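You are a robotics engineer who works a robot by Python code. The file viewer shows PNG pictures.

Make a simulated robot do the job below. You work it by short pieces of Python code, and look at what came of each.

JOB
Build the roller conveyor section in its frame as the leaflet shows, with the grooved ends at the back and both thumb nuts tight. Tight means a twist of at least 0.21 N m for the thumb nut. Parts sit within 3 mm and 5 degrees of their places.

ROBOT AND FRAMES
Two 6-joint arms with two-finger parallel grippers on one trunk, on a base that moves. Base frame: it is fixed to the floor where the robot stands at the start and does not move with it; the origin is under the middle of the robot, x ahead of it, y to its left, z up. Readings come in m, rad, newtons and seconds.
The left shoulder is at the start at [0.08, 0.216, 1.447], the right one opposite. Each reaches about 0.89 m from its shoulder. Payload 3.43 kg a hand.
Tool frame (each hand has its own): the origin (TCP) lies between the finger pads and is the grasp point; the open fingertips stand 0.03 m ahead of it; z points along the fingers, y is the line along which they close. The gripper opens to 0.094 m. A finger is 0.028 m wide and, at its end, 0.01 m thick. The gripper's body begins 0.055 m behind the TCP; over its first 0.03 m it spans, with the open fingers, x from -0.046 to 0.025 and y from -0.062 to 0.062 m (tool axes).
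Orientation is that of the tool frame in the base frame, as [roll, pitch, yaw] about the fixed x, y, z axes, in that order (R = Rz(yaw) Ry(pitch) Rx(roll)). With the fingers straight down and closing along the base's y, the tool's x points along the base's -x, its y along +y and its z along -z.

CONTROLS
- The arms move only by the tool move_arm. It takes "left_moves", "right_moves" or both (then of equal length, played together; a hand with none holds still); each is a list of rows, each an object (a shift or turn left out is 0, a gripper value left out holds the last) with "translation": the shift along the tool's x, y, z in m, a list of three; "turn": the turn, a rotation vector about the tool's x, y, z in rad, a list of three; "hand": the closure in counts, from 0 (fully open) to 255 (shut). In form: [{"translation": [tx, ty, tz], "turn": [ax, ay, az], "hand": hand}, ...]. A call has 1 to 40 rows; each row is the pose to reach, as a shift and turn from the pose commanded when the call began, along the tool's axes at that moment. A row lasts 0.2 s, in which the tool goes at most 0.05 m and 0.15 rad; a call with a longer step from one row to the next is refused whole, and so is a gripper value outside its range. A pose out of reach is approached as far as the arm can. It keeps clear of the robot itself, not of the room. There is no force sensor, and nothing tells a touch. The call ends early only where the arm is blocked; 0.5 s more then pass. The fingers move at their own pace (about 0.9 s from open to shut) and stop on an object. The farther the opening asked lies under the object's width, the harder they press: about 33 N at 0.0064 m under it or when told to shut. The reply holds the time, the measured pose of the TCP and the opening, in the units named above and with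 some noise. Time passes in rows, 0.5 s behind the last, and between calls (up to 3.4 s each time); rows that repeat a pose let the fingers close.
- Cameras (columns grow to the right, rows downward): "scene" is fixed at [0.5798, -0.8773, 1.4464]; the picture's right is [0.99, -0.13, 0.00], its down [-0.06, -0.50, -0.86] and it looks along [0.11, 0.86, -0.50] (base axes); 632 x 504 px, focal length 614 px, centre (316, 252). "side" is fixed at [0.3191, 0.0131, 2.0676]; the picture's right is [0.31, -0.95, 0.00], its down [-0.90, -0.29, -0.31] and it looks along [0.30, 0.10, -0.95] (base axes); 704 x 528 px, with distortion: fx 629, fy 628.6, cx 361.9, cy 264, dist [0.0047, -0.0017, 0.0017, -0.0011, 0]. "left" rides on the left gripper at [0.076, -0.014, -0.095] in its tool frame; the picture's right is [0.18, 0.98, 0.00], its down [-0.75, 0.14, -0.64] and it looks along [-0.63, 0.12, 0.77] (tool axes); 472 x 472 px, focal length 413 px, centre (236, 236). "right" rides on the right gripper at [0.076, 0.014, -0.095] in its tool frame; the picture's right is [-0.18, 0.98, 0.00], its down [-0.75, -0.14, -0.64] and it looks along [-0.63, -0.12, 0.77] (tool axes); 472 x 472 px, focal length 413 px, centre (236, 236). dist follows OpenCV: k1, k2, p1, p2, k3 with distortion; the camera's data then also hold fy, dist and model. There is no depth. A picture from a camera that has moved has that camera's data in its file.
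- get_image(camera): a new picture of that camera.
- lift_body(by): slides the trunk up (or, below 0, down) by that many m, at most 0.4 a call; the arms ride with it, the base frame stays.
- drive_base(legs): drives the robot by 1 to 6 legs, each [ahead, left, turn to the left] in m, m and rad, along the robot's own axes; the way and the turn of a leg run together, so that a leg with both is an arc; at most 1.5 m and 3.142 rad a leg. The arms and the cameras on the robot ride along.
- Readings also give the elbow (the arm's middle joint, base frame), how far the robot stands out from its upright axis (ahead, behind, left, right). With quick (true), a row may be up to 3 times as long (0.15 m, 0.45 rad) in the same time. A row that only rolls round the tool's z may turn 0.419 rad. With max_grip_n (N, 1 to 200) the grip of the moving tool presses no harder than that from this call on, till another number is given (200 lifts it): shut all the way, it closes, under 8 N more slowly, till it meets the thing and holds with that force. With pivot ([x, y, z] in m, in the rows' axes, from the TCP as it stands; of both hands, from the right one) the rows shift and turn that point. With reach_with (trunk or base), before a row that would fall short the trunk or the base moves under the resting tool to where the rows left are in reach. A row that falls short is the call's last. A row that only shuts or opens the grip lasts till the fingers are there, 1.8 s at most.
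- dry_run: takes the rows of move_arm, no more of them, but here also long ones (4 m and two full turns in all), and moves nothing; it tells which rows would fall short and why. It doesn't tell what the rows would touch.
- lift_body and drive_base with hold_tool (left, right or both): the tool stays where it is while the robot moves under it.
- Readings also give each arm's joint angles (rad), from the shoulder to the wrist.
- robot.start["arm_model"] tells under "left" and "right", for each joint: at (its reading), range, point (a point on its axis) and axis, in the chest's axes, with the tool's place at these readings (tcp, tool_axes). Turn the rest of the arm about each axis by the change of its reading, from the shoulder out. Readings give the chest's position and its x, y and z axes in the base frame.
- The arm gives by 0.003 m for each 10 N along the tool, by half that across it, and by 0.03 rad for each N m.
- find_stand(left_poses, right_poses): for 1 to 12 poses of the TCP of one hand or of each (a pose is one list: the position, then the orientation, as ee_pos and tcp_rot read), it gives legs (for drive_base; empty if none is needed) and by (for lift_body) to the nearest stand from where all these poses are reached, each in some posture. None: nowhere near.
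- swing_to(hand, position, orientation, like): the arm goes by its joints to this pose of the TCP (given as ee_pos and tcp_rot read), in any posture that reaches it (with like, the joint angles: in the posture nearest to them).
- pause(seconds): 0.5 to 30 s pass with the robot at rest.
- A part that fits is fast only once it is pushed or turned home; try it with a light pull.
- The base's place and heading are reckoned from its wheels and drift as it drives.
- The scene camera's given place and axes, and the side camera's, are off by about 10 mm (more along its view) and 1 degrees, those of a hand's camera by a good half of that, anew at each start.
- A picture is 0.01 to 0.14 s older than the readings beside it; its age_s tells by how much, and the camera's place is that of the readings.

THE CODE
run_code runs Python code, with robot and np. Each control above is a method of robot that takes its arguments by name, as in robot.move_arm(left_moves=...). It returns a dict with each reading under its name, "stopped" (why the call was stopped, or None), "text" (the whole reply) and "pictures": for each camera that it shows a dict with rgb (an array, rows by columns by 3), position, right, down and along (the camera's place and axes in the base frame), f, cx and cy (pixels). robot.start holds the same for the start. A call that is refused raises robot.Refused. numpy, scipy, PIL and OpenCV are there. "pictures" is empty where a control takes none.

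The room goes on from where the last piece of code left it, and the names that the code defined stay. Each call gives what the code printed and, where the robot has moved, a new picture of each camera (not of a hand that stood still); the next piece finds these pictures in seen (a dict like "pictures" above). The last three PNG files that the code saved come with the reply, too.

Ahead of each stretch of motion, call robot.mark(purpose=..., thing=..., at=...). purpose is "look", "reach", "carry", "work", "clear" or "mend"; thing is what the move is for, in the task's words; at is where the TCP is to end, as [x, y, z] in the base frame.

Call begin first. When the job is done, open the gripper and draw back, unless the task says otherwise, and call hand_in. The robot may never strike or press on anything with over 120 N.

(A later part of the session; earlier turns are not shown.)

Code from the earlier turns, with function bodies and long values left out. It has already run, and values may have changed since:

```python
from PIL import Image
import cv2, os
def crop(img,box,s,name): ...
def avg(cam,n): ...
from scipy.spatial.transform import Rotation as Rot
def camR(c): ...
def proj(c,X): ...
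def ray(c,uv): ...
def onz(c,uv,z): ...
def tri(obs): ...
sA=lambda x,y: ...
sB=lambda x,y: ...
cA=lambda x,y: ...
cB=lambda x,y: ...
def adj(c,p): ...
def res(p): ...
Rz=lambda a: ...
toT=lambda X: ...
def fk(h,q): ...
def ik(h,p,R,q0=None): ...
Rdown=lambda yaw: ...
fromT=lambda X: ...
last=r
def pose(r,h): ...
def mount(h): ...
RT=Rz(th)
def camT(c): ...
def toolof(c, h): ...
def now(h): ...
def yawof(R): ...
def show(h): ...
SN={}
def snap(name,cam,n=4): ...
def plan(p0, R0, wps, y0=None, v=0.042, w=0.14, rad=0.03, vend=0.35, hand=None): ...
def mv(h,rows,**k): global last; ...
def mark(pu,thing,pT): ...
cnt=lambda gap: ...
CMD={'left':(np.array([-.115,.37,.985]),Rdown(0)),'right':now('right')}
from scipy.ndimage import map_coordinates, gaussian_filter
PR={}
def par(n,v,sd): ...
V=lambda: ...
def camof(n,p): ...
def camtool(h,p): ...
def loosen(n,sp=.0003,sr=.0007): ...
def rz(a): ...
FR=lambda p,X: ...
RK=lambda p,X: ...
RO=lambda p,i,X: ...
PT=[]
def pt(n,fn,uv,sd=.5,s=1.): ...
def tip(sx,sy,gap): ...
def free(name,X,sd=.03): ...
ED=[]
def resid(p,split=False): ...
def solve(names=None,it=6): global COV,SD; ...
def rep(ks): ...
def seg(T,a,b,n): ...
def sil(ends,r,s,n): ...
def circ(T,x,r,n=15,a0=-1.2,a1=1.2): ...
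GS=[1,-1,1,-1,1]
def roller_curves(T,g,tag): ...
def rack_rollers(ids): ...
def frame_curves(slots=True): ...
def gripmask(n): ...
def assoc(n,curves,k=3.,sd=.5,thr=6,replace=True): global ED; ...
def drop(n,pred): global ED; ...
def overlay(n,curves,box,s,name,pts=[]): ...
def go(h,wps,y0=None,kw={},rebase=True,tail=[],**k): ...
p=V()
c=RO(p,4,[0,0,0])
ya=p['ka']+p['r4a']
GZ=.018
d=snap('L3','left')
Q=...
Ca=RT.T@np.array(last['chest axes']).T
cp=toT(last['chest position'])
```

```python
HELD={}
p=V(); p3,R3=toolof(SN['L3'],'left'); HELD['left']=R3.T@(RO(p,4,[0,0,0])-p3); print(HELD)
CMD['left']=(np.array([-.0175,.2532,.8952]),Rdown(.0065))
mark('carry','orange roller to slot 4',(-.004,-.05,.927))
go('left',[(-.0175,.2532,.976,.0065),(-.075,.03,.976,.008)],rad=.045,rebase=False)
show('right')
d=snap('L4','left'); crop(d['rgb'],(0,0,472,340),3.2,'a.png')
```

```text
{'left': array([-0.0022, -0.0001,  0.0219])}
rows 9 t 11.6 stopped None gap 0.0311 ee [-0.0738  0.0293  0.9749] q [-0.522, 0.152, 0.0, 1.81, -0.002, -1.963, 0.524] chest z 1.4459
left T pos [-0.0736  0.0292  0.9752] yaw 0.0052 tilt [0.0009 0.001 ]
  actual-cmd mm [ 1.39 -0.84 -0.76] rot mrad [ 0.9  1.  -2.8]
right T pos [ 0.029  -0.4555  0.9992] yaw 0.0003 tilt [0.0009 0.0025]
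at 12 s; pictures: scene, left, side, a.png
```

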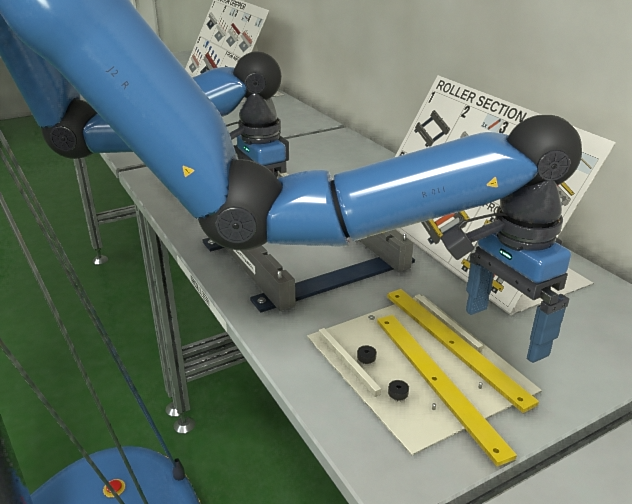

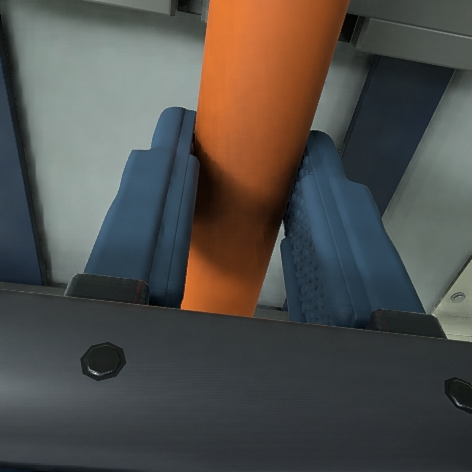

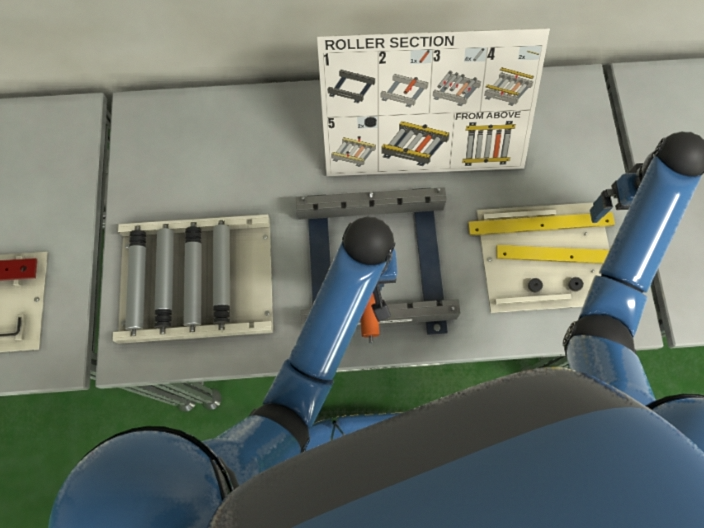

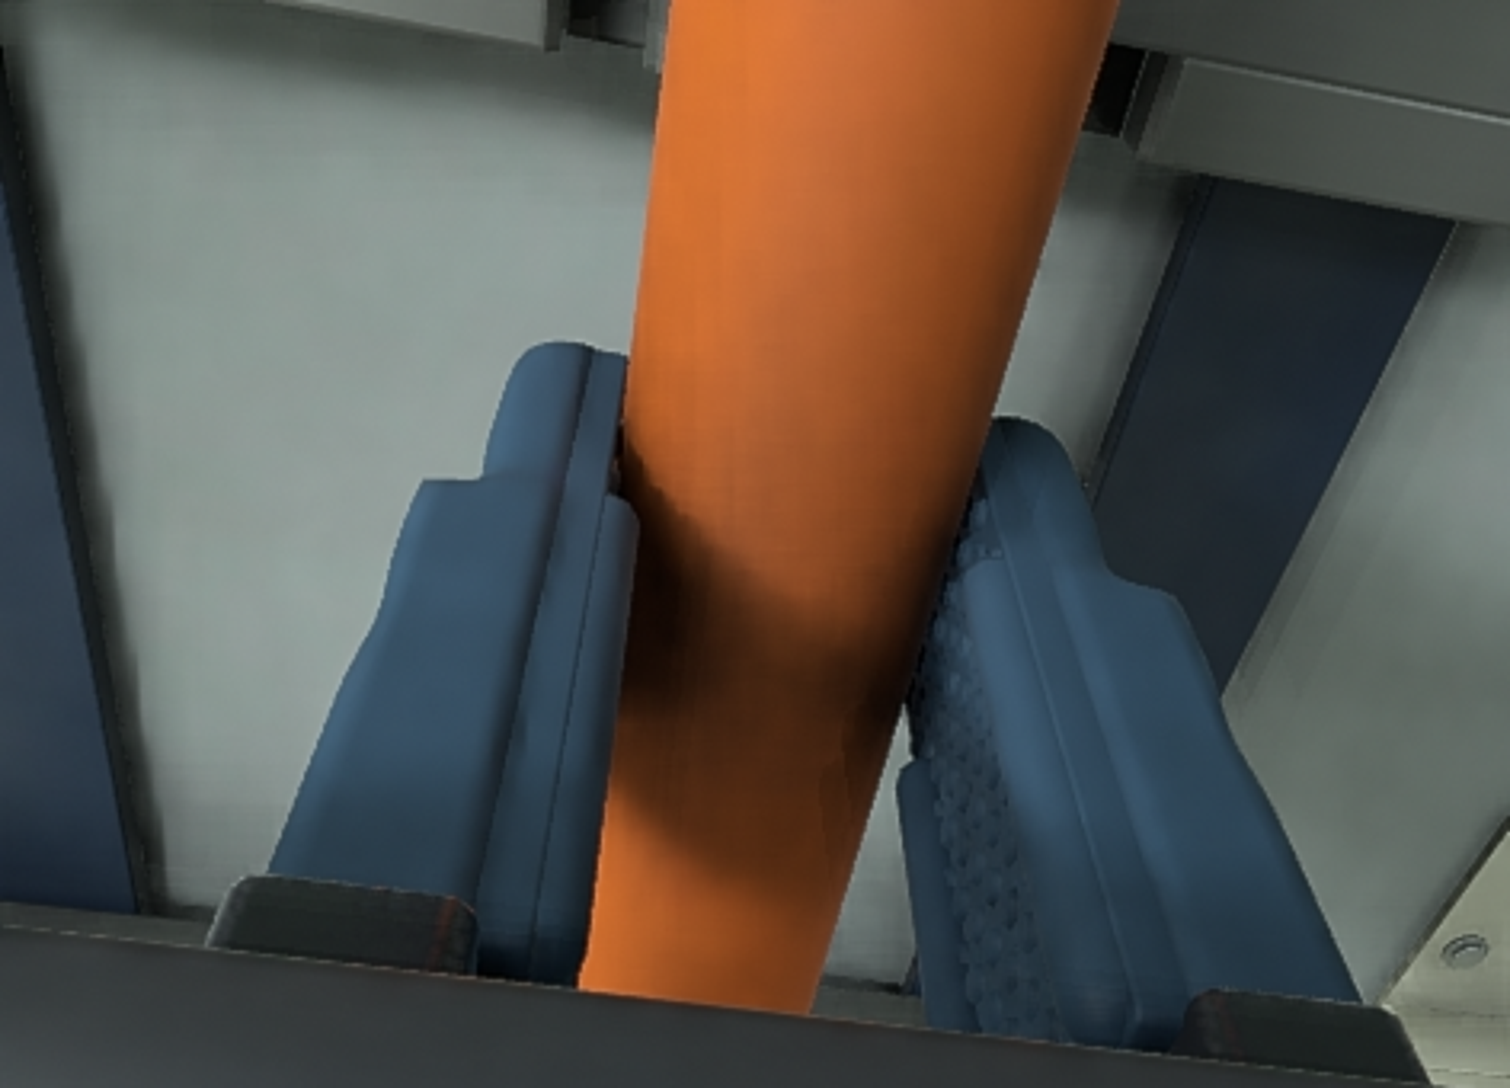

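```python
def zoom(n,box,s,name,gam=1.,gain=1.):
    im=SN[n]['rgb'].astype(float); im=np.clip(255*(im*gain/255)**gam,0,255).astype(np.uint8); crop(im,box,s,name)
zoom('L4',(70,0,230,50),9,'a.png',.7,1.3); zoom('L4',(320,0,472,90),9,'b.png',.7,1.5)
overlay('C0',frame_curves(),(195,165,425,320),6.5,'c.png')
```

```text
at 12 s; pictures: a.png, b.png, c.png
```

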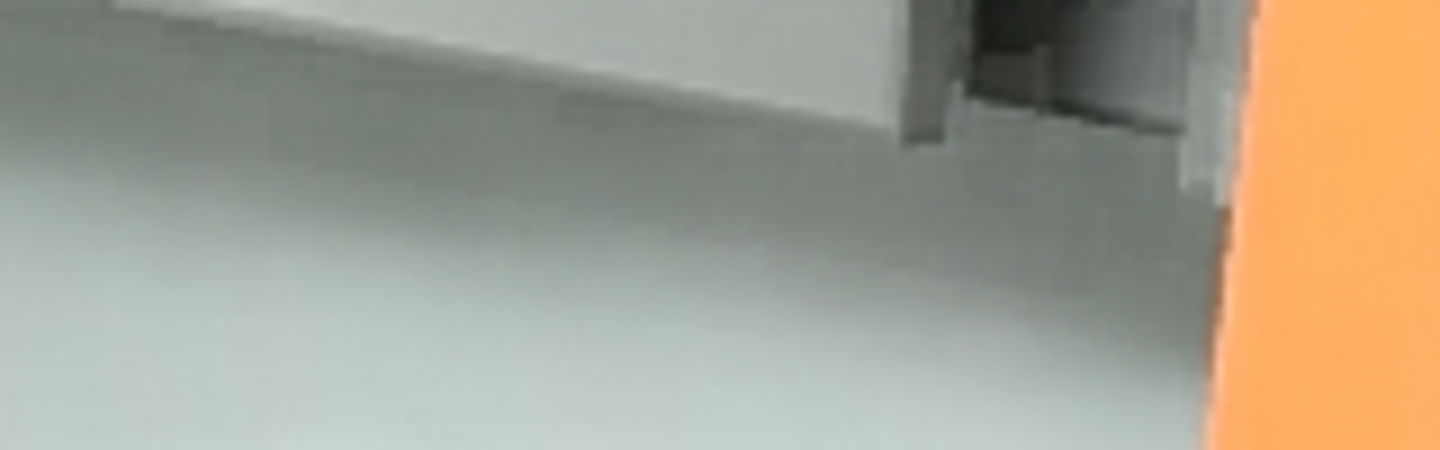

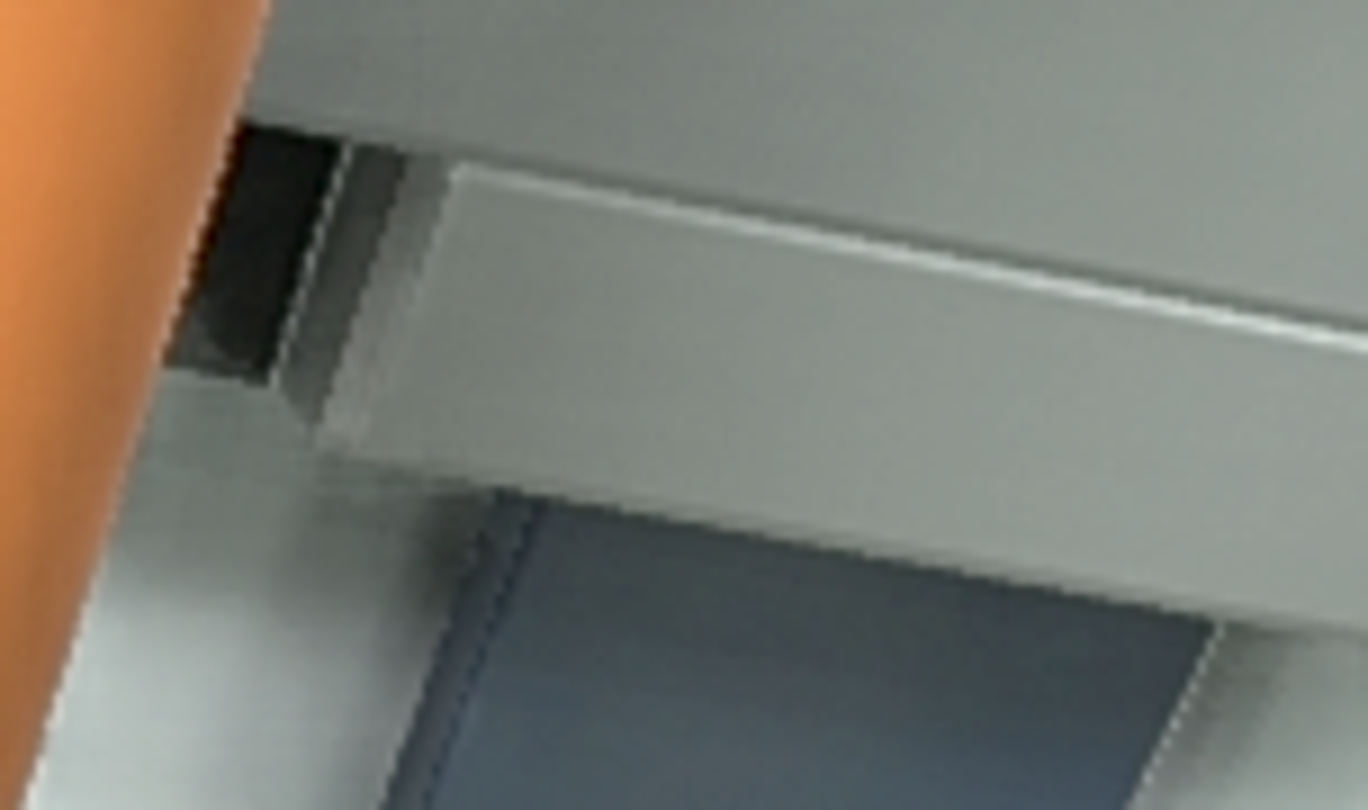

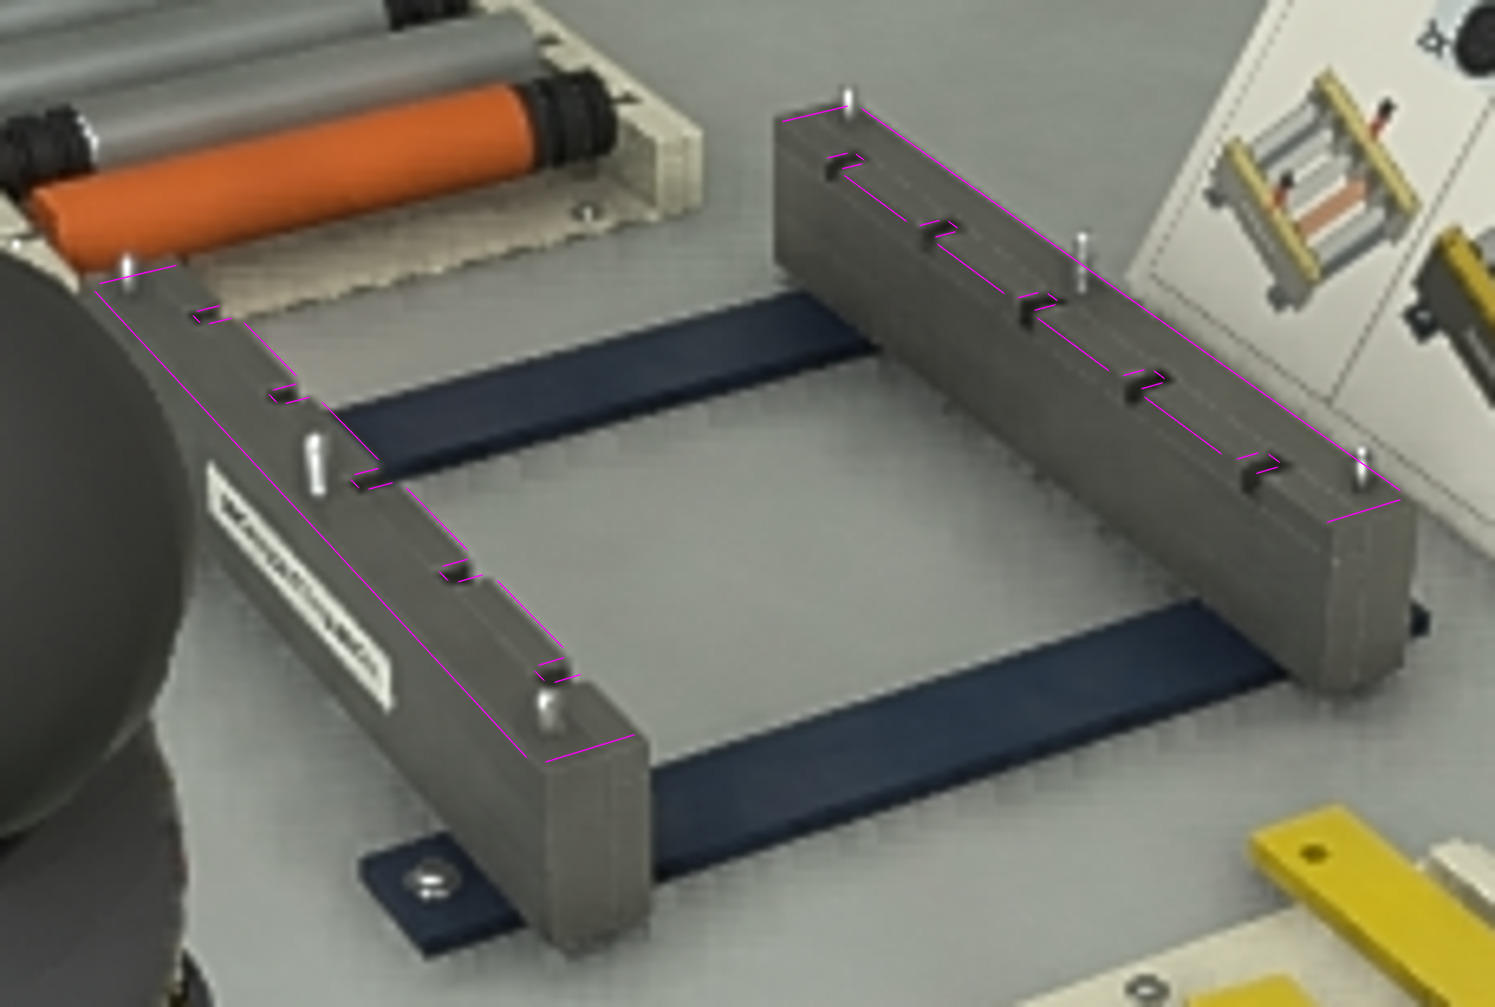

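```python
for n,v,sd in [('sw2',.006,.002),('st',.002,.002),('sd',.009,.003),('stY',.11,.003),('stw',.02,.003),('stz',-.052,.005),('stt',.006,.002),('swS',.0045,.002),('slS',.011,.003)]: par(n,v,sd)
zb=lambda u,v:(320+u/9,v/9); za=lambda u,v:(70+u/9,v/9)
for j,e,w,xx,zz,uv in [(1,1,'sw',1,'st',zb(405,152)),(1,1,'sw',0,'st',zb(318,435)),(1,1,'sw2',1,0,zb(455,163)),(1,1,'sw2',0,0,zb(358,455)),(1,1,'sw',0,'sd',zb(273,385)),
   (0,-1,'sw2',0,0,za(903,143)),(0,-1,'sw',0,'st',za(945,143)),(0,-1,'sw',0,'sd',za(965,95)),(0,1,'sw',0,'sd',za(1183,132)),(0,1,'sw',0,'st',za(1183,186))]:
    pt('L4',lambda p,j=j,e=e,w=w,xx=xx,zz=zz:FR(p,[-p['xi']-xx*p['sl'],j*p['pit']+e*p[w],-p[zz] if zz else 0]),uv,.8)
pt('L4',free('rackscr',0),(1466,950),.8,3.2)
def strip_curves(n):
    p=V(); c=camof(n,p); out=[]
    for s in (1,-1):
        for e in (1,-1):
            Y=FR(p,[0,s*p['stY']+e*p['stw'],0])[1]; near=(c['position'][1]-Y)*e>0
            out.append((f'st{s}{e}'+('n' if near else 'f'),seg(FR,lambda p,s=s,e=e,near=near:[-.085,s*p['stY']+e*p['stw'],p['stz']-near*p['stt']],lambda p,s=s,e=e,near=near:[.09,s*p['stY']+e*p['stw'],p['stz']-near*p['stt']],24)))
    return out
def heldT(h,n,tag):
    pt_,R_=toolof(SN[n],h)
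    def T(p,X):
        X=np.array(X,float); a=p[tag+'hp']; X=X@np.array([[np.cos(a),0,-np.sin(a)],[0,1,0],[np.sin(a),0,np.cos(a)]])
        return (X*[-1,1,-1]+[0,0,p[tag+'hz']])@R_.T+pt_
    return T
par('ohz',.022,.003); par('ohp',0,.01)
hc=[c for c in roller_curves(heldT('left','L4','o'),1,'h') if 'sil' in c[0]]
SN['L4']['block']=[[[60,280],[130,140],[160,100],[198,105],[200,310]],[[280,320],[285,230],[305,128],[335,128],[445,330]]]
solve()
for k in (4,2.5,2):
    assoc('L4',hc,k); assoc('L3',[c for c in rack_rollers([4,3]) if 'sil' in c[0]],k,sd=1.)
    assoc('L4',[c for c in strip_curves('L4') if c[0][-1]=='f'],k); assoc('L2',[c for c in strip_curves('L2') if c[0]=='st11n'],k,sd=1.)
    assoc('S0',[c for c in strip_curves('S0')]+[c for c in frame_curves() if c[0][:2] in('fo','fe') and c[0] not in('fo-1','fe11','fe-11')],min(k,2),sd=.4)
    assoc('C0',[c for c in strip_curves('C0') if c[0][-1]=='f']+[c for c in frame_curves() if c[0] in('fo1','fe11','fi-1-2','fi-1-1','fi-11')]+[c for c in rack_rollers([4]) if c[0] in('r4sil1','r4sil-1','r4blk')],min(k,2),sd=.4)
    solve()
rep([f'left{i}' for i in range(6)]); rep(list(PR)[24:76]); rep(['sw2','st','sd','stY','stw','stz','stt','ohz','ohp'])
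for (n,fn,uv,sd),e in zip(PT,resid(V(),True)):
    if np.abs(e).max()>1.8: print(n,uv,e*sd)
overlay('L4',hc+frame_curves()+strip_curves('L4'),(0,0,472,340),3.2,'a.png'); overlay('C0',frame_curves()+strip_curves('C0')+rack_rollers([4]),(195,165,425,320),6.5,'b.png'); overlay('S0',frame_curves()+strip_curves('S0'),(285,180,470,350),7,'c.png')
```

```text
rms 0.3823019955566982 n 790 >3: 0
rms 0.46274097238744616 n 1154 >3: 0
rms 0.47488977468410315 n 1189 >3: 0
rms 0.47638992487740084 n 1187 >3: 0
left0 -2.58(0.18)  left1 4.35(0.47)  left2 9.71(0.80)  left3 -2.72(2.39)  left4 -3.19(1.20)  left5 -16.49(0.99)
tipw 13.73(0.12)  tipz 29.96(0.49)  pad 0.82(0.23)  scx 23.15(0.59)  scy 22.27(0.20)  scz -63.10(0.80)  bx 22.00(4.00)  bz -55.00(2.00)  fx -1.78(0.63)  fy 6.99(0.18)  fa 13.27(1.30)  fz 906.66(0.98)  xi 101.41(0.52)  xo 132.25(0.66)  hl 151.91(0.40)  sw 4.55(0.14)  sl 10.55(0.22)  pit 56.74(0.37)  pinx 121.54(0.39)  piny 135.06(0.54)  pinh 12.43(0.79)  studh 17.42(1.00)  kx -16.01(0.54)  ky 367.30(0.23)  ka 8.64(1.48)  kz 876.47(1.00)  kxi 102.29(0.25)  kxm 113.04(0.23)  kxo 117.00(5.00)  ksw 5.99(0.09)  kpit 56.55(0.16)  khl 150.00(10.00)  rr 16.09(0.04)  rh 98.64(0.20)  rb 31.85(0.28)  rdz -2.51(0.59)  tz 855.00(20.00)  r0x -0.35(0.60)  r0y -1.25(0.54)  r0a -0.80(4.84)  r1x 0.59(0.39)  r1y 0.59(0.31)  r1a 2.25(2.49)  r2x -0.70(0.37)  r2y 0.67(0.19)  r2a 2.00(1.94)  r3x 0.50(0.42)  r3y 0.84(0.16)  r3a 0.77(2.07)  r4x -1.17(0.44)  r4y -0.77(0.25)  r4a 2.92(2.09)
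sw2 6.05(0.24)  st 1.40(0.75)  sd 9.31(0.90)  stY 110.07(0.19)  stw 21.61(0.22)  stz -52.94(0.58)  stt 0.66(1.13)  ohz 20.51(0.79)  ohp -6.04(6.60)
Tleft [ 92.6667 172.6667] [0.2541 1.3676]
Tleft [395.3333 145.6667] [ 0.7441 -2.0506]
Tleft [326.5625 133.75  ] [ 0.2835 -1.296 ]
S0 [439.25 189.5 ] [-1.2552  0.1704]
S0 [371.5  193.75] [-1.1224 -0.6862]
C0 [437.5556  75.2222] [ 0.6536 -0.2189]
S0 [524.6 168.6] [ 0.1482 -0.8505]
L1 [446.25  104.375] [-1.3745 -0.4838]
at 12 s; pictures: a.png, b.png, c.png
```

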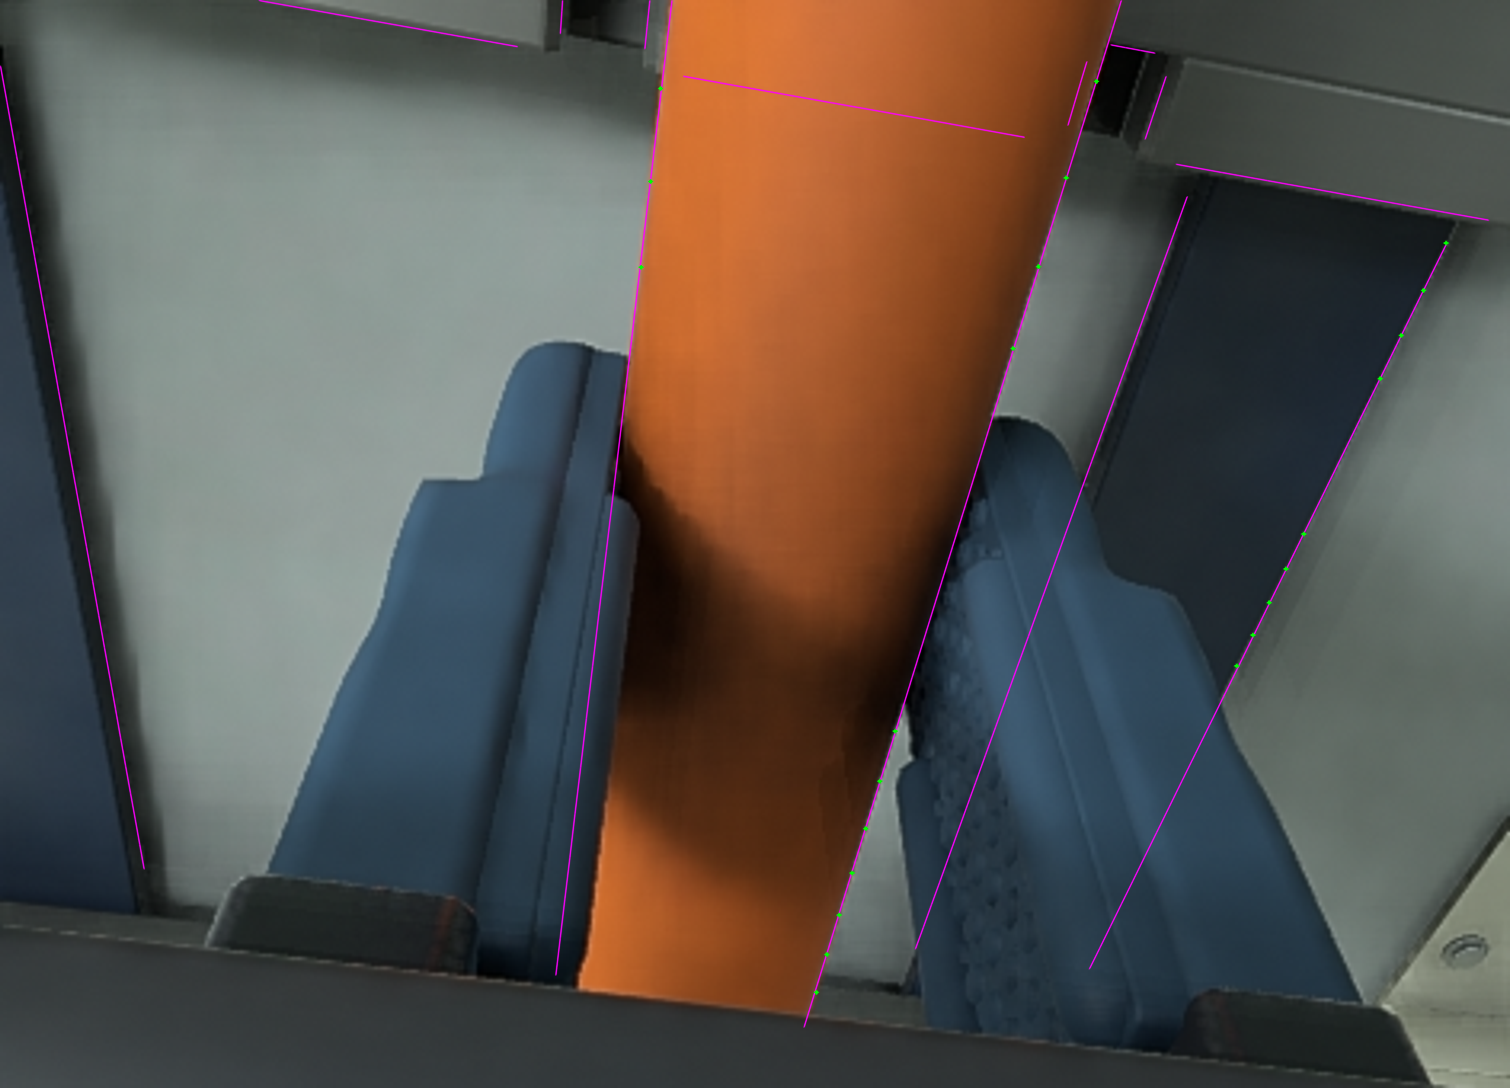

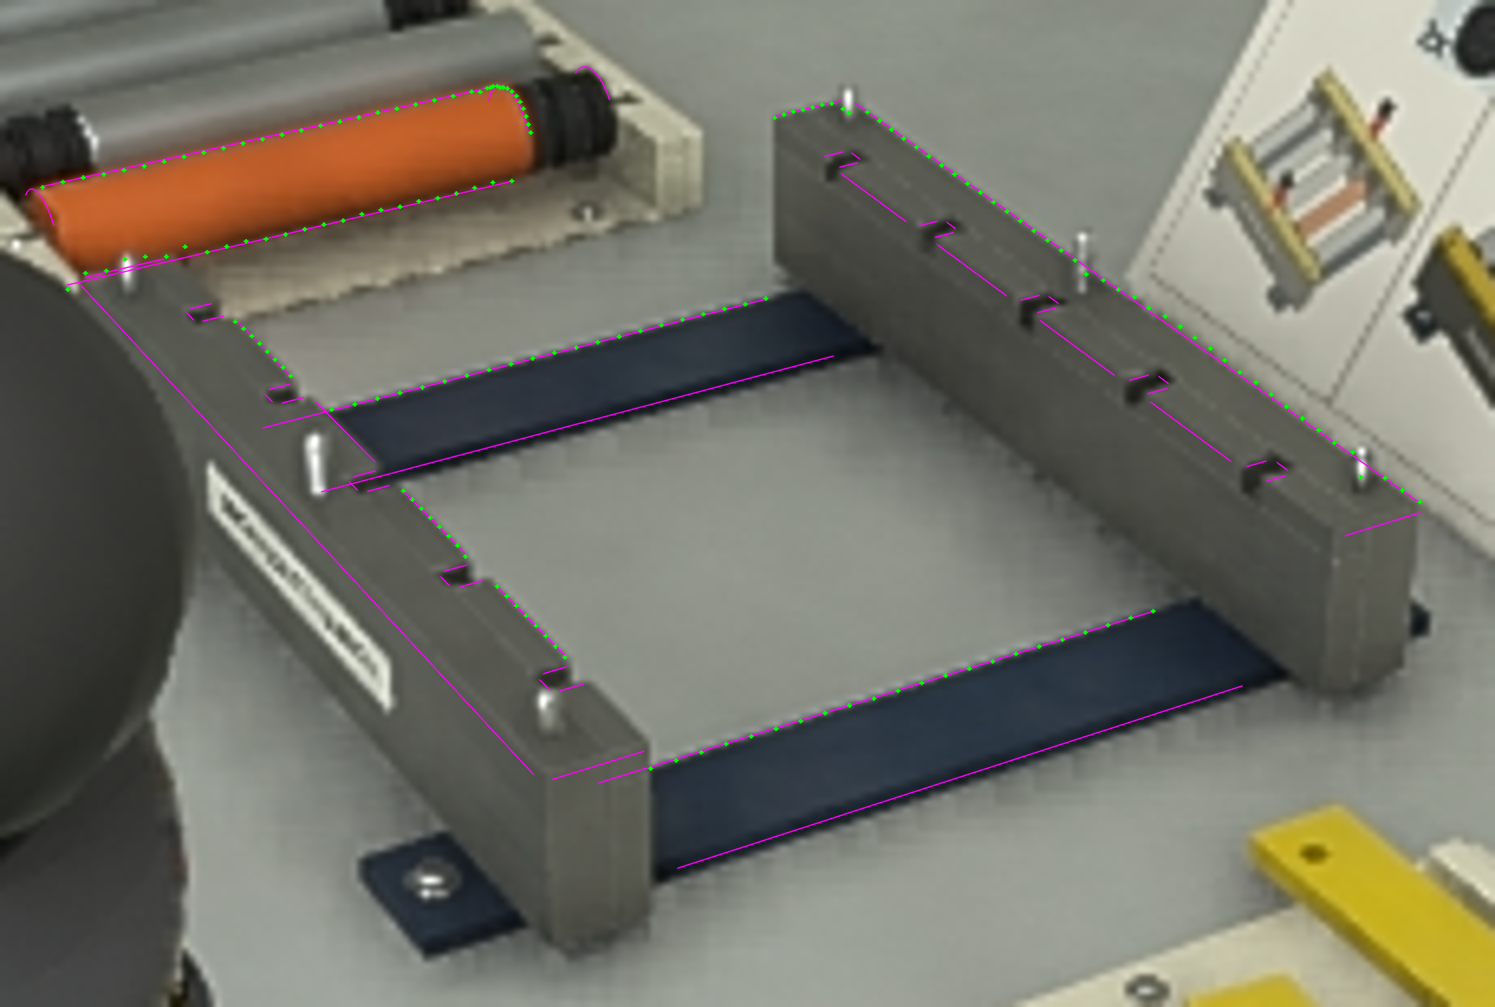

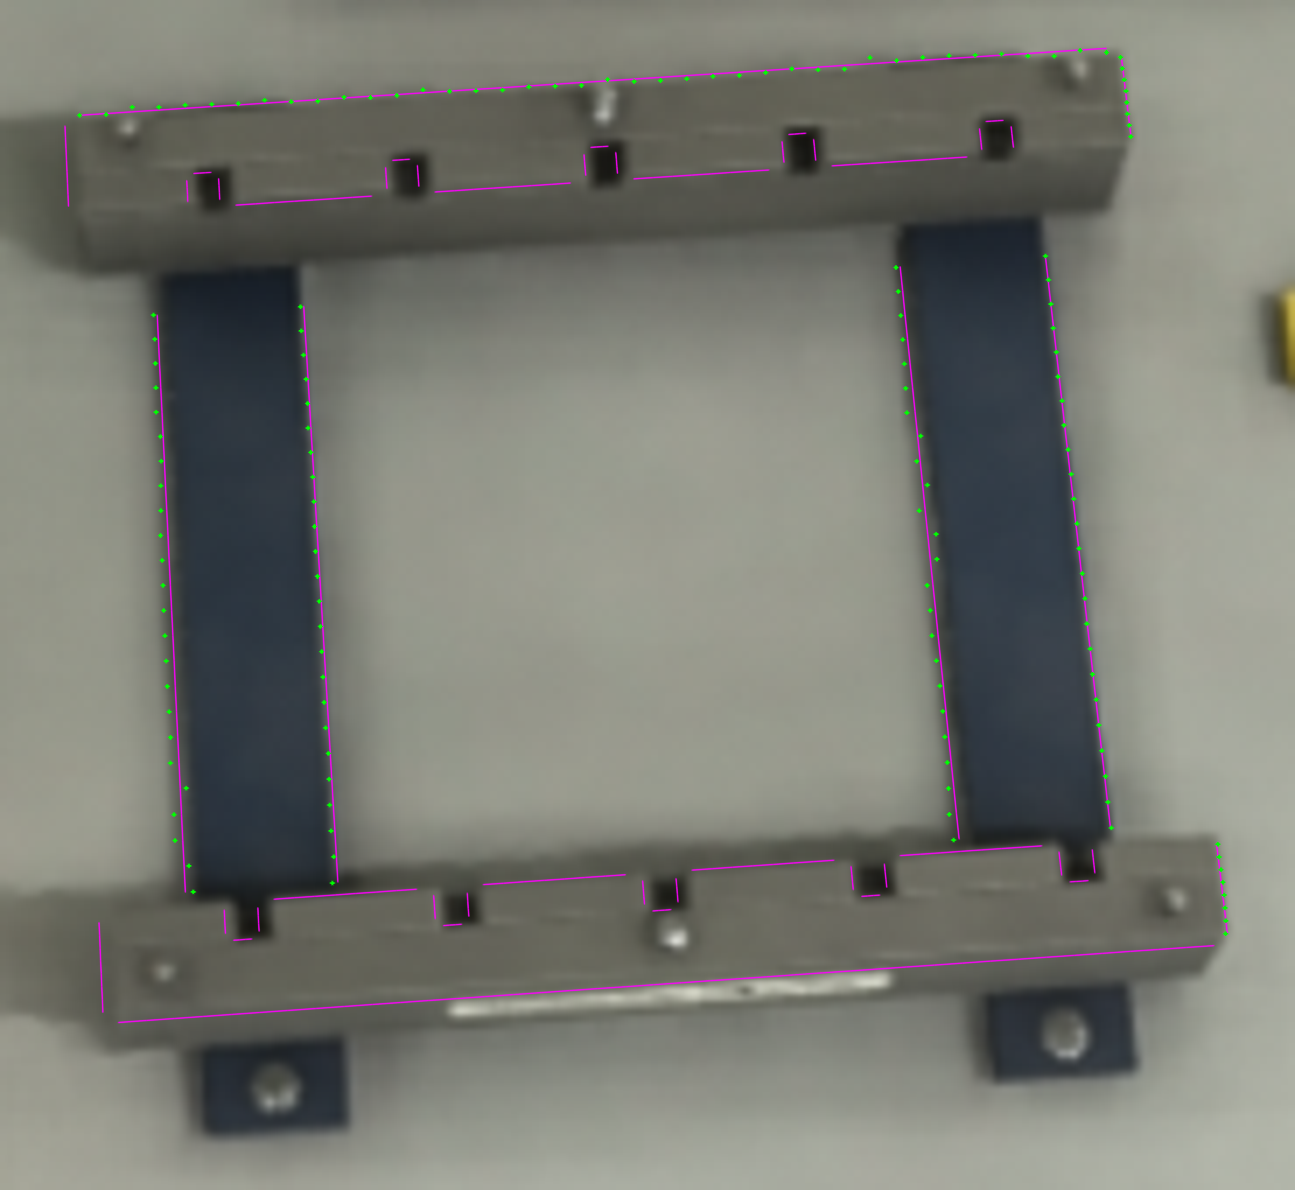

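```python
drop('S0',lambda l:l in('st11f','st11n','st-11n','st-11f') or l[:2]=='fe'); drop('C0',lambda l:l=='fe11' or l=='r4sil1x'); drop('L2',lambda l:l=='st11n')
print([(e[0],e[1]) for e in ED if e[1][:2]=='st'])
g=SN['S0']['rgb'].astype(float).mean(2); p=V(); c=camof('S0',p)
for s in (1,-1):
    for j in range(-2,3):
        u=proj(c,FR(p,[s*.107,j*.0555,0]))[0]
        for it in range(3):
            yy,xx=np.mgrid[int(u[1])-6:int(u[1])+7,int(u[0])-6:int(u[0])+7]; a=g[yy,xx]; w=np.clip(70-a,0,None)*(np.hypot(xx+.5-u[0],yy+.5-u[1])<4.2)
            if s==-1: w*=(yy+.5>u[1]-(1.5 if abs(j)==2 else 3))
            u2=np.array([(w*(xx+.5)).sum(),(w*(yy+.5)).sum()])/w.sum(); u=np.array([u2[0],u2[1] if it==0 else u[1]])
        print(s,j,u,(onz(c,u,p['fz'])-[p['fx'],p['fy'],p['fz']])@rz(p['fa']))
        PT.append(('S0',lambda p,s=s,j=j:FR(p,[s*.107,j*p['pit'],0]),u,np.array([.25,1.5])))
for n in ('L1','L2','L3','L4','R0'): loosen(n,.0005,.0012)
solve()
rep([f'left{i}' for i in range(6)]); rep(list(PR)[24:76]); rep(['sw2','st','sd','stY','stw','stz','stt','ohz','ohp'])
for n in ('L1','L2','L3','L4','R0'): rep([f'{n}_{i}' for i in range(6)])
for (n,fn,uv,sd),e in zip(PT,resid(V(),True)):
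    if np.abs(e).max()>1.8: print(n,uv,e*sd)
overlay('L4',hc+frame_curves()+strip_curves('L4'),(0,0,472,340),3.2,'a.png'); overlay('S0',frame_curves()+strip_curves('S0'),(285,180,470,350),7,'c.png')
```

```text
[('L4', 'st11f'), ('S0', 'st1-1n'), ('S0', 'st-1-1f'), ('C0', 'st11f'), ('C0', 'st-11f')]
1 -2 [427.6218 199.735 ] [ 0.1066 -0.114   0.    ]
1 -1 [399.8378 201.4149] [ 0.1069 -0.0582  0.    ]
1 0 [371.8    203.3207] [ 0.1067 -0.002   0.    ]
1 1 [343.7607 205.0561] [0.107  0.0541 0.    ]
1 2 [315.6185 206.9921] [ 0.1068  0.1103 -0.    ]
-1 -2 [439.4847 304.0239] [-0.1084 -0.1145  0.    ]
-1 -1 [410.1676 305.6133] [-0.1075 -0.0587  0.    ]
-1 0 [380.6247 307.8168] [-0.1078 -0.0024  0.    ]
-1 1 [351.0885 309.8564] [-0.1078  0.0537  0.    ]
-1 2 [321.301  312.0064] [-0.1079  0.1102  0.    ]
rms 0.3450605671552139 n 1121 >3: 0
left0 -1.68(0.29)  left1 4.55(0.49)  left2 9.29(0.92)  left3 -3.81(2.54)  left4 1.77(1.86)  left5 -9.68(1.41)
tipw 13.68(0.12)  tipz 30.00(0.49)  pad 0.93(0.27)  scx 25.47(0.75)  scy 21.20(0.33)  scz -64.89(0.89)  bx 22.00(4.00)  bz -55.00(2.00)  fx -2.66(0.72)  fy 6.65(0.21)  fa 12.34(1.35)  fz 908.62(1.16)  xi 101.20(0.59)  xo 131.53(0.72)  hl 145.02(5.00)  sw 4.52(0.15)  sl 10.57(0.21)  pit 55.91(0.13)  pinx 121.22(0.40)  piny 134.86(0.52)  pinh 11.70(0.88)  studh 16.72(1.06)  kx -16.85(0.75)  ky 366.37(0.44)  ka 12.05(1.78)  kz 877.90(1.16)  kxi 102.25(0.33)  kxm 112.89(0.33)  kxo 117.00(5.00)  ksw 5.96(0.09)  kpit 56.10(0.19)  khl 150.00(10.00)  rr 15.99(0.05)  rh 98.49(0.31)  rb 31.87(0.30)  rdz -2.41(0.63)  tz 855.00(20.00)  r0x -0.30(0.62)  r0y -1.23(0.55)  r0a -2.23(4.84)  r1x 0.12(0.44)  r1y 0.45(0.32)  r1a 1.15(2.51)  r2x -0.83(0.39)  r2y 0.63(0.19)  r2a 0.63(2.05)  r3x 0.28(0.45)  r3y 0.74(0.17)  r3a -0.11(2.10)  r4x -0.97(0.48)  r4y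 -0.68(0.27)  r4a 0.03(2.36)
sw2 6.08(0.22)  st 1.05(0.68)  sd 8.86(0.81)  stY 109.97(0.25)  stw 19.34(0.32)  stz -52.01(0.80)  stt 6.00(2.00)  ohz 19.34(1.07)  ohp -9.47(7.05)
L1_0 -0.10(0.41)  L1_1 -0.45(0.38)  L1_2 -0.29(0.39)  L1_3 -0.29(1.15)  L1_4 0.19(1.17)  L1_5 0.02(1.05)
L2_0 0.27(0.39)  L2_1 0.64(0.29)  L2_2 0.59(0.36)  L2_3 0.59(1.13)  L2_4 0.02(1.15)  L2_5 -0.39(1.05)
L3_0 -0.00(0.50)  L3_1 0.21(0.30)  L3_2 -0.28(0.36)  L3_3 -0.09(1.19)  L3_4 -0.01(1.19)  L3_5 -0.04(1.14)
L4_0 0.01(0.41)  L4_1 0.03(0.15)  L4_2 -0.00(0.42)  L4_3 0.30(1.15)  L4_4 -0.19(1.16)  L4_5 -0.65(1.07)
R0_0 -0.19(0.47)  R0_1 0.11(0.47)  R0_2 -0.03(0.47)  R0_3 0.06(1.18)  R0_4 0.18(1.19)  R0_5 0.15(1.17)
Tright [123.6667 216.    ] [ 0.1266 -1.2848]
at 12 s; pictures: a.png, c.png
```

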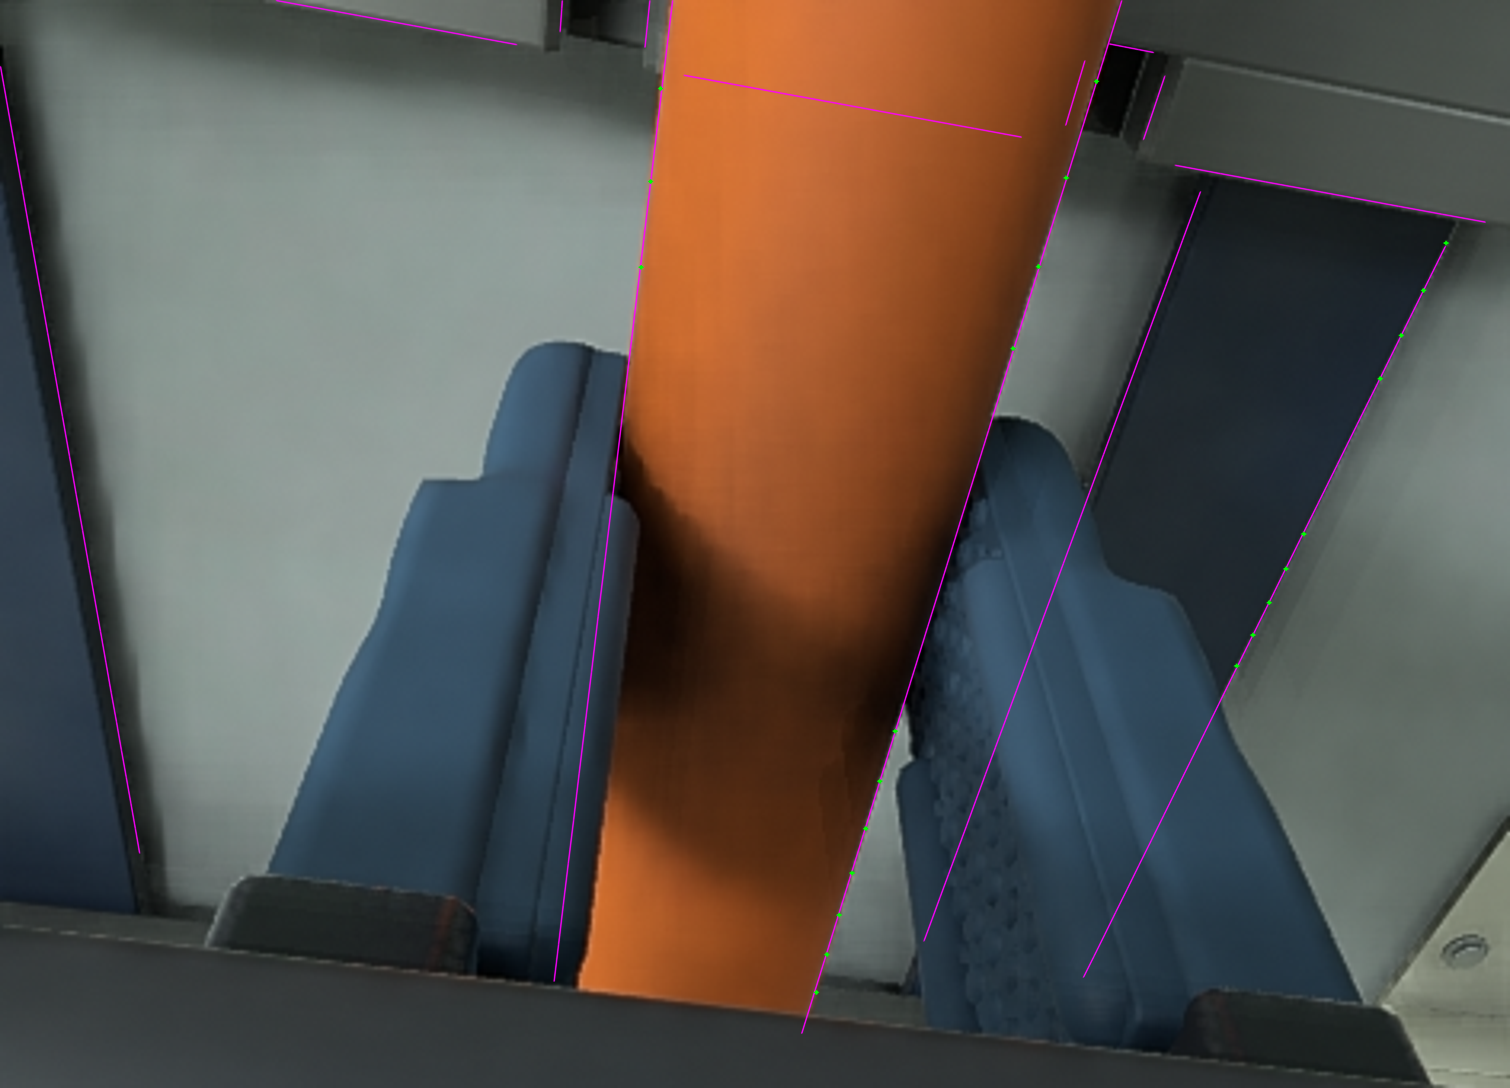

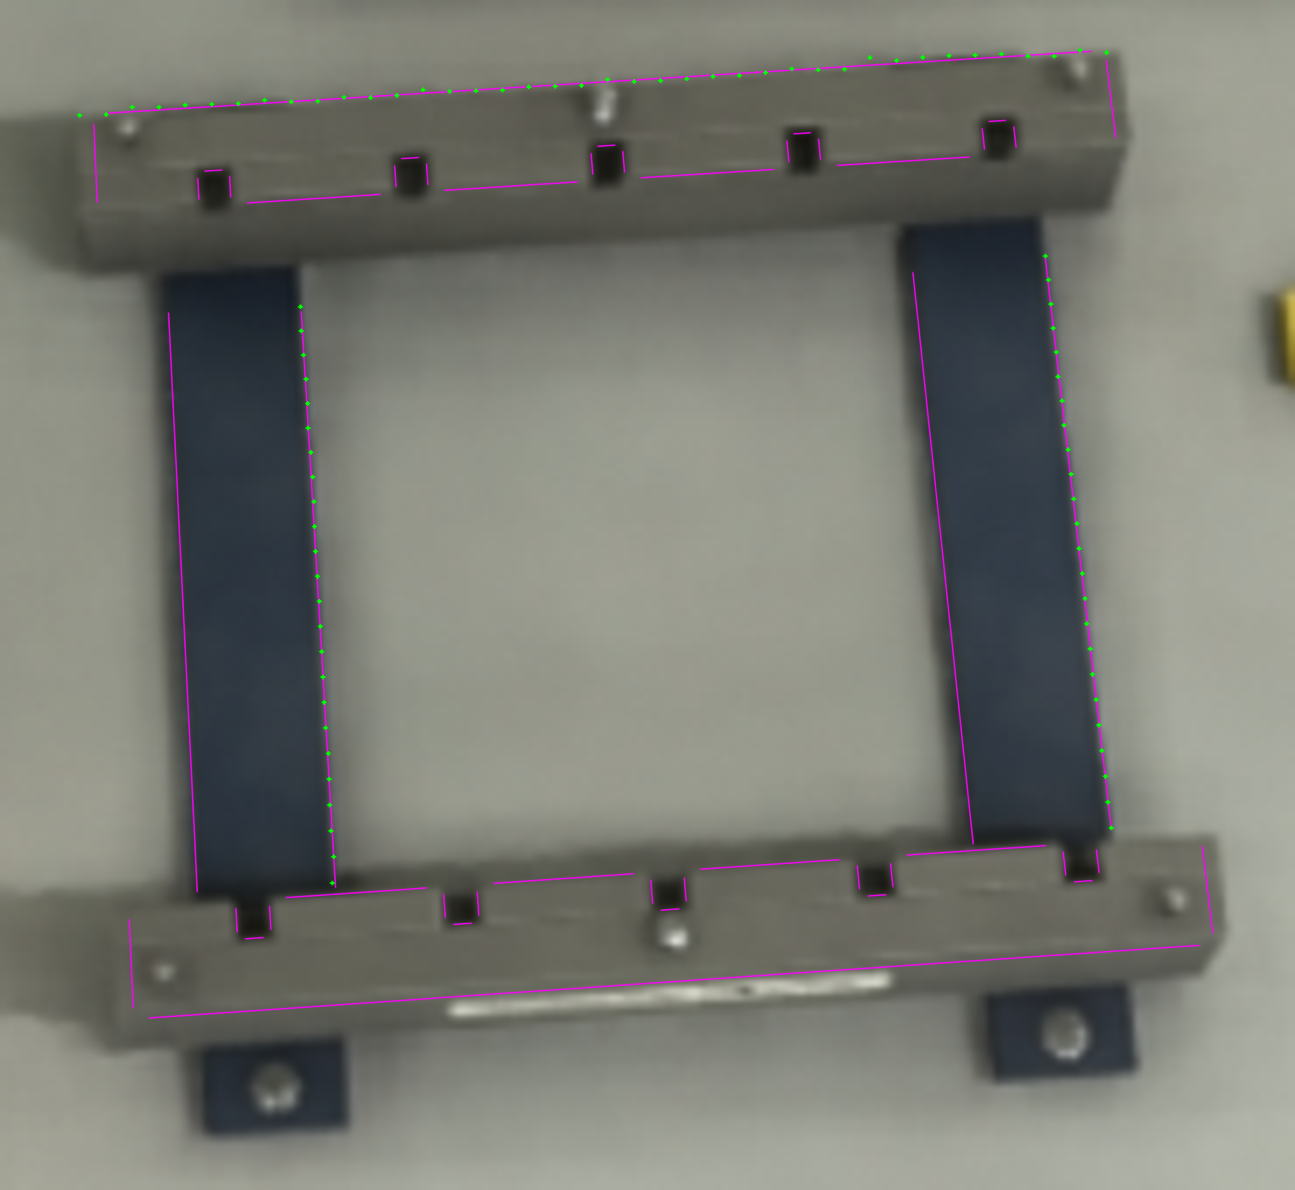

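```python
def toolp(n,p):
    t,R=toolof(SN[n],SN[n]['cam'])
    if n+'_0' in p:
        w=np.array([p[f'{n}_{i}'] for i in range(6)]); return t+w[:3],Rot.from_rotvec(w[3:]).as_matrix()@R
    return t,R
def heldT(h,n,tag):
    def T(p,X):
        pt_,R_=toolp(n,p); X=np.array(X,float); a=p[tag+'hp']; X=X@np.array([[np.cos(a),0,-np.sin(a)],[0,1,0],[np.sin(a),0,np.cos(a)]])
        return (X*[-1,1,-1]+[0,0,p[tag+'hz']])@R_.T+pt_
    return T
hc=[c for c in roller_curves(heldT('left','L4','o'),1,'h') if 'sil' in c[0]]; assoc('L4',hc,2)
drop('L1',lambda l:'endp' in l)
for i in range(5): PR[f'r{i}x'][2]=.0005
PR['pit'][1:]=[.056,.00005]; PR['kpit'][1:]=[.056,.00005]
solve(); rep([f'left{i}' for i in range(6)]); rep('fx fy fa fz xi sl kx ky ka kz rh rb rdz r0x r1x r2x r3x r4x ohz ohp'.split())
p=V(); p3,R3=toolp('L3',p); HELD['left']=R3.T@(RO(p,4,[0,0,0])-p3); HELD['left'][1]=0; print(HELD)
def slotpose(j,dz,off):
    p=V(); return np.r_[FR(p,[0,j*p['pit'],dz])-Rdown(p['fa'])@off,p['fa']]
tg=slotpose(-1,.010,HELD['left']); print(tg)
go('left',[tg+[0,0,.03,0],tg],v=.035,rad=.04,rebase=False)
d=snap('L5','left'); C5,_=avg('scene',5); S5,_=avg('side',5)
crop(C5['rgb'],(230,200,420,300),8,'a.png'); crop(S5['rgb'],(340,180,470,340),7,'b.png')
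```

```text
rms 0.34197778642271637 n 1107 >3: 0
left0 -1.69(0.25)  left1 4.56(0.48)  left2 9.49(0.83)  left3 -4.13(2.47)  left4 1.70(1.74)  left5 -10.06(1.38)
fx -2.57(0.68)  fy 6.42(0.36)  fa 12.76(1.41)  fz 908.29(1.06)  xi 101.13(0.58)  sl 10.58(0.21)  kx -17.01(0.59)  ky 366.28(0.36)  ka 11.22(1.58)  kz 878.10(0.91)  rh 97.98(0.43)  rb 31.83(0.30)  rdz -2.81(0.40)  r0x 0.13(0.40)  r1x -0.16(0.34)  r2x -0.09(0.33)  r3x 0.03(0.34)  r4x -0.15(0.35)  ohz 19.48(0.82)  ohp -10.09(6.98)
{'left': array([-0.0021,  0.    ,  0.0199])}
[-0.004  -0.0496  0.9382  0.0128]
rows 6 t 13.1 stopped None gap 0.0311 ee [-0.0044 -0.0529  0.937 ] q [-0.593, 0.419, 0.0, 1.304, -0.002, -1.719, 0.604] chest z 1.4459
left T pos [-0.0048 -0.0528  0.937 ] yaw 0.0137 tilt [-0.     -0.0026]
  actual-cmd mm [-0.84 -3.25 -1.23] rot mrad [-0.  -2.6  1. ]
at 13 s; pictures: scene, left, side, a.png, b.png
```

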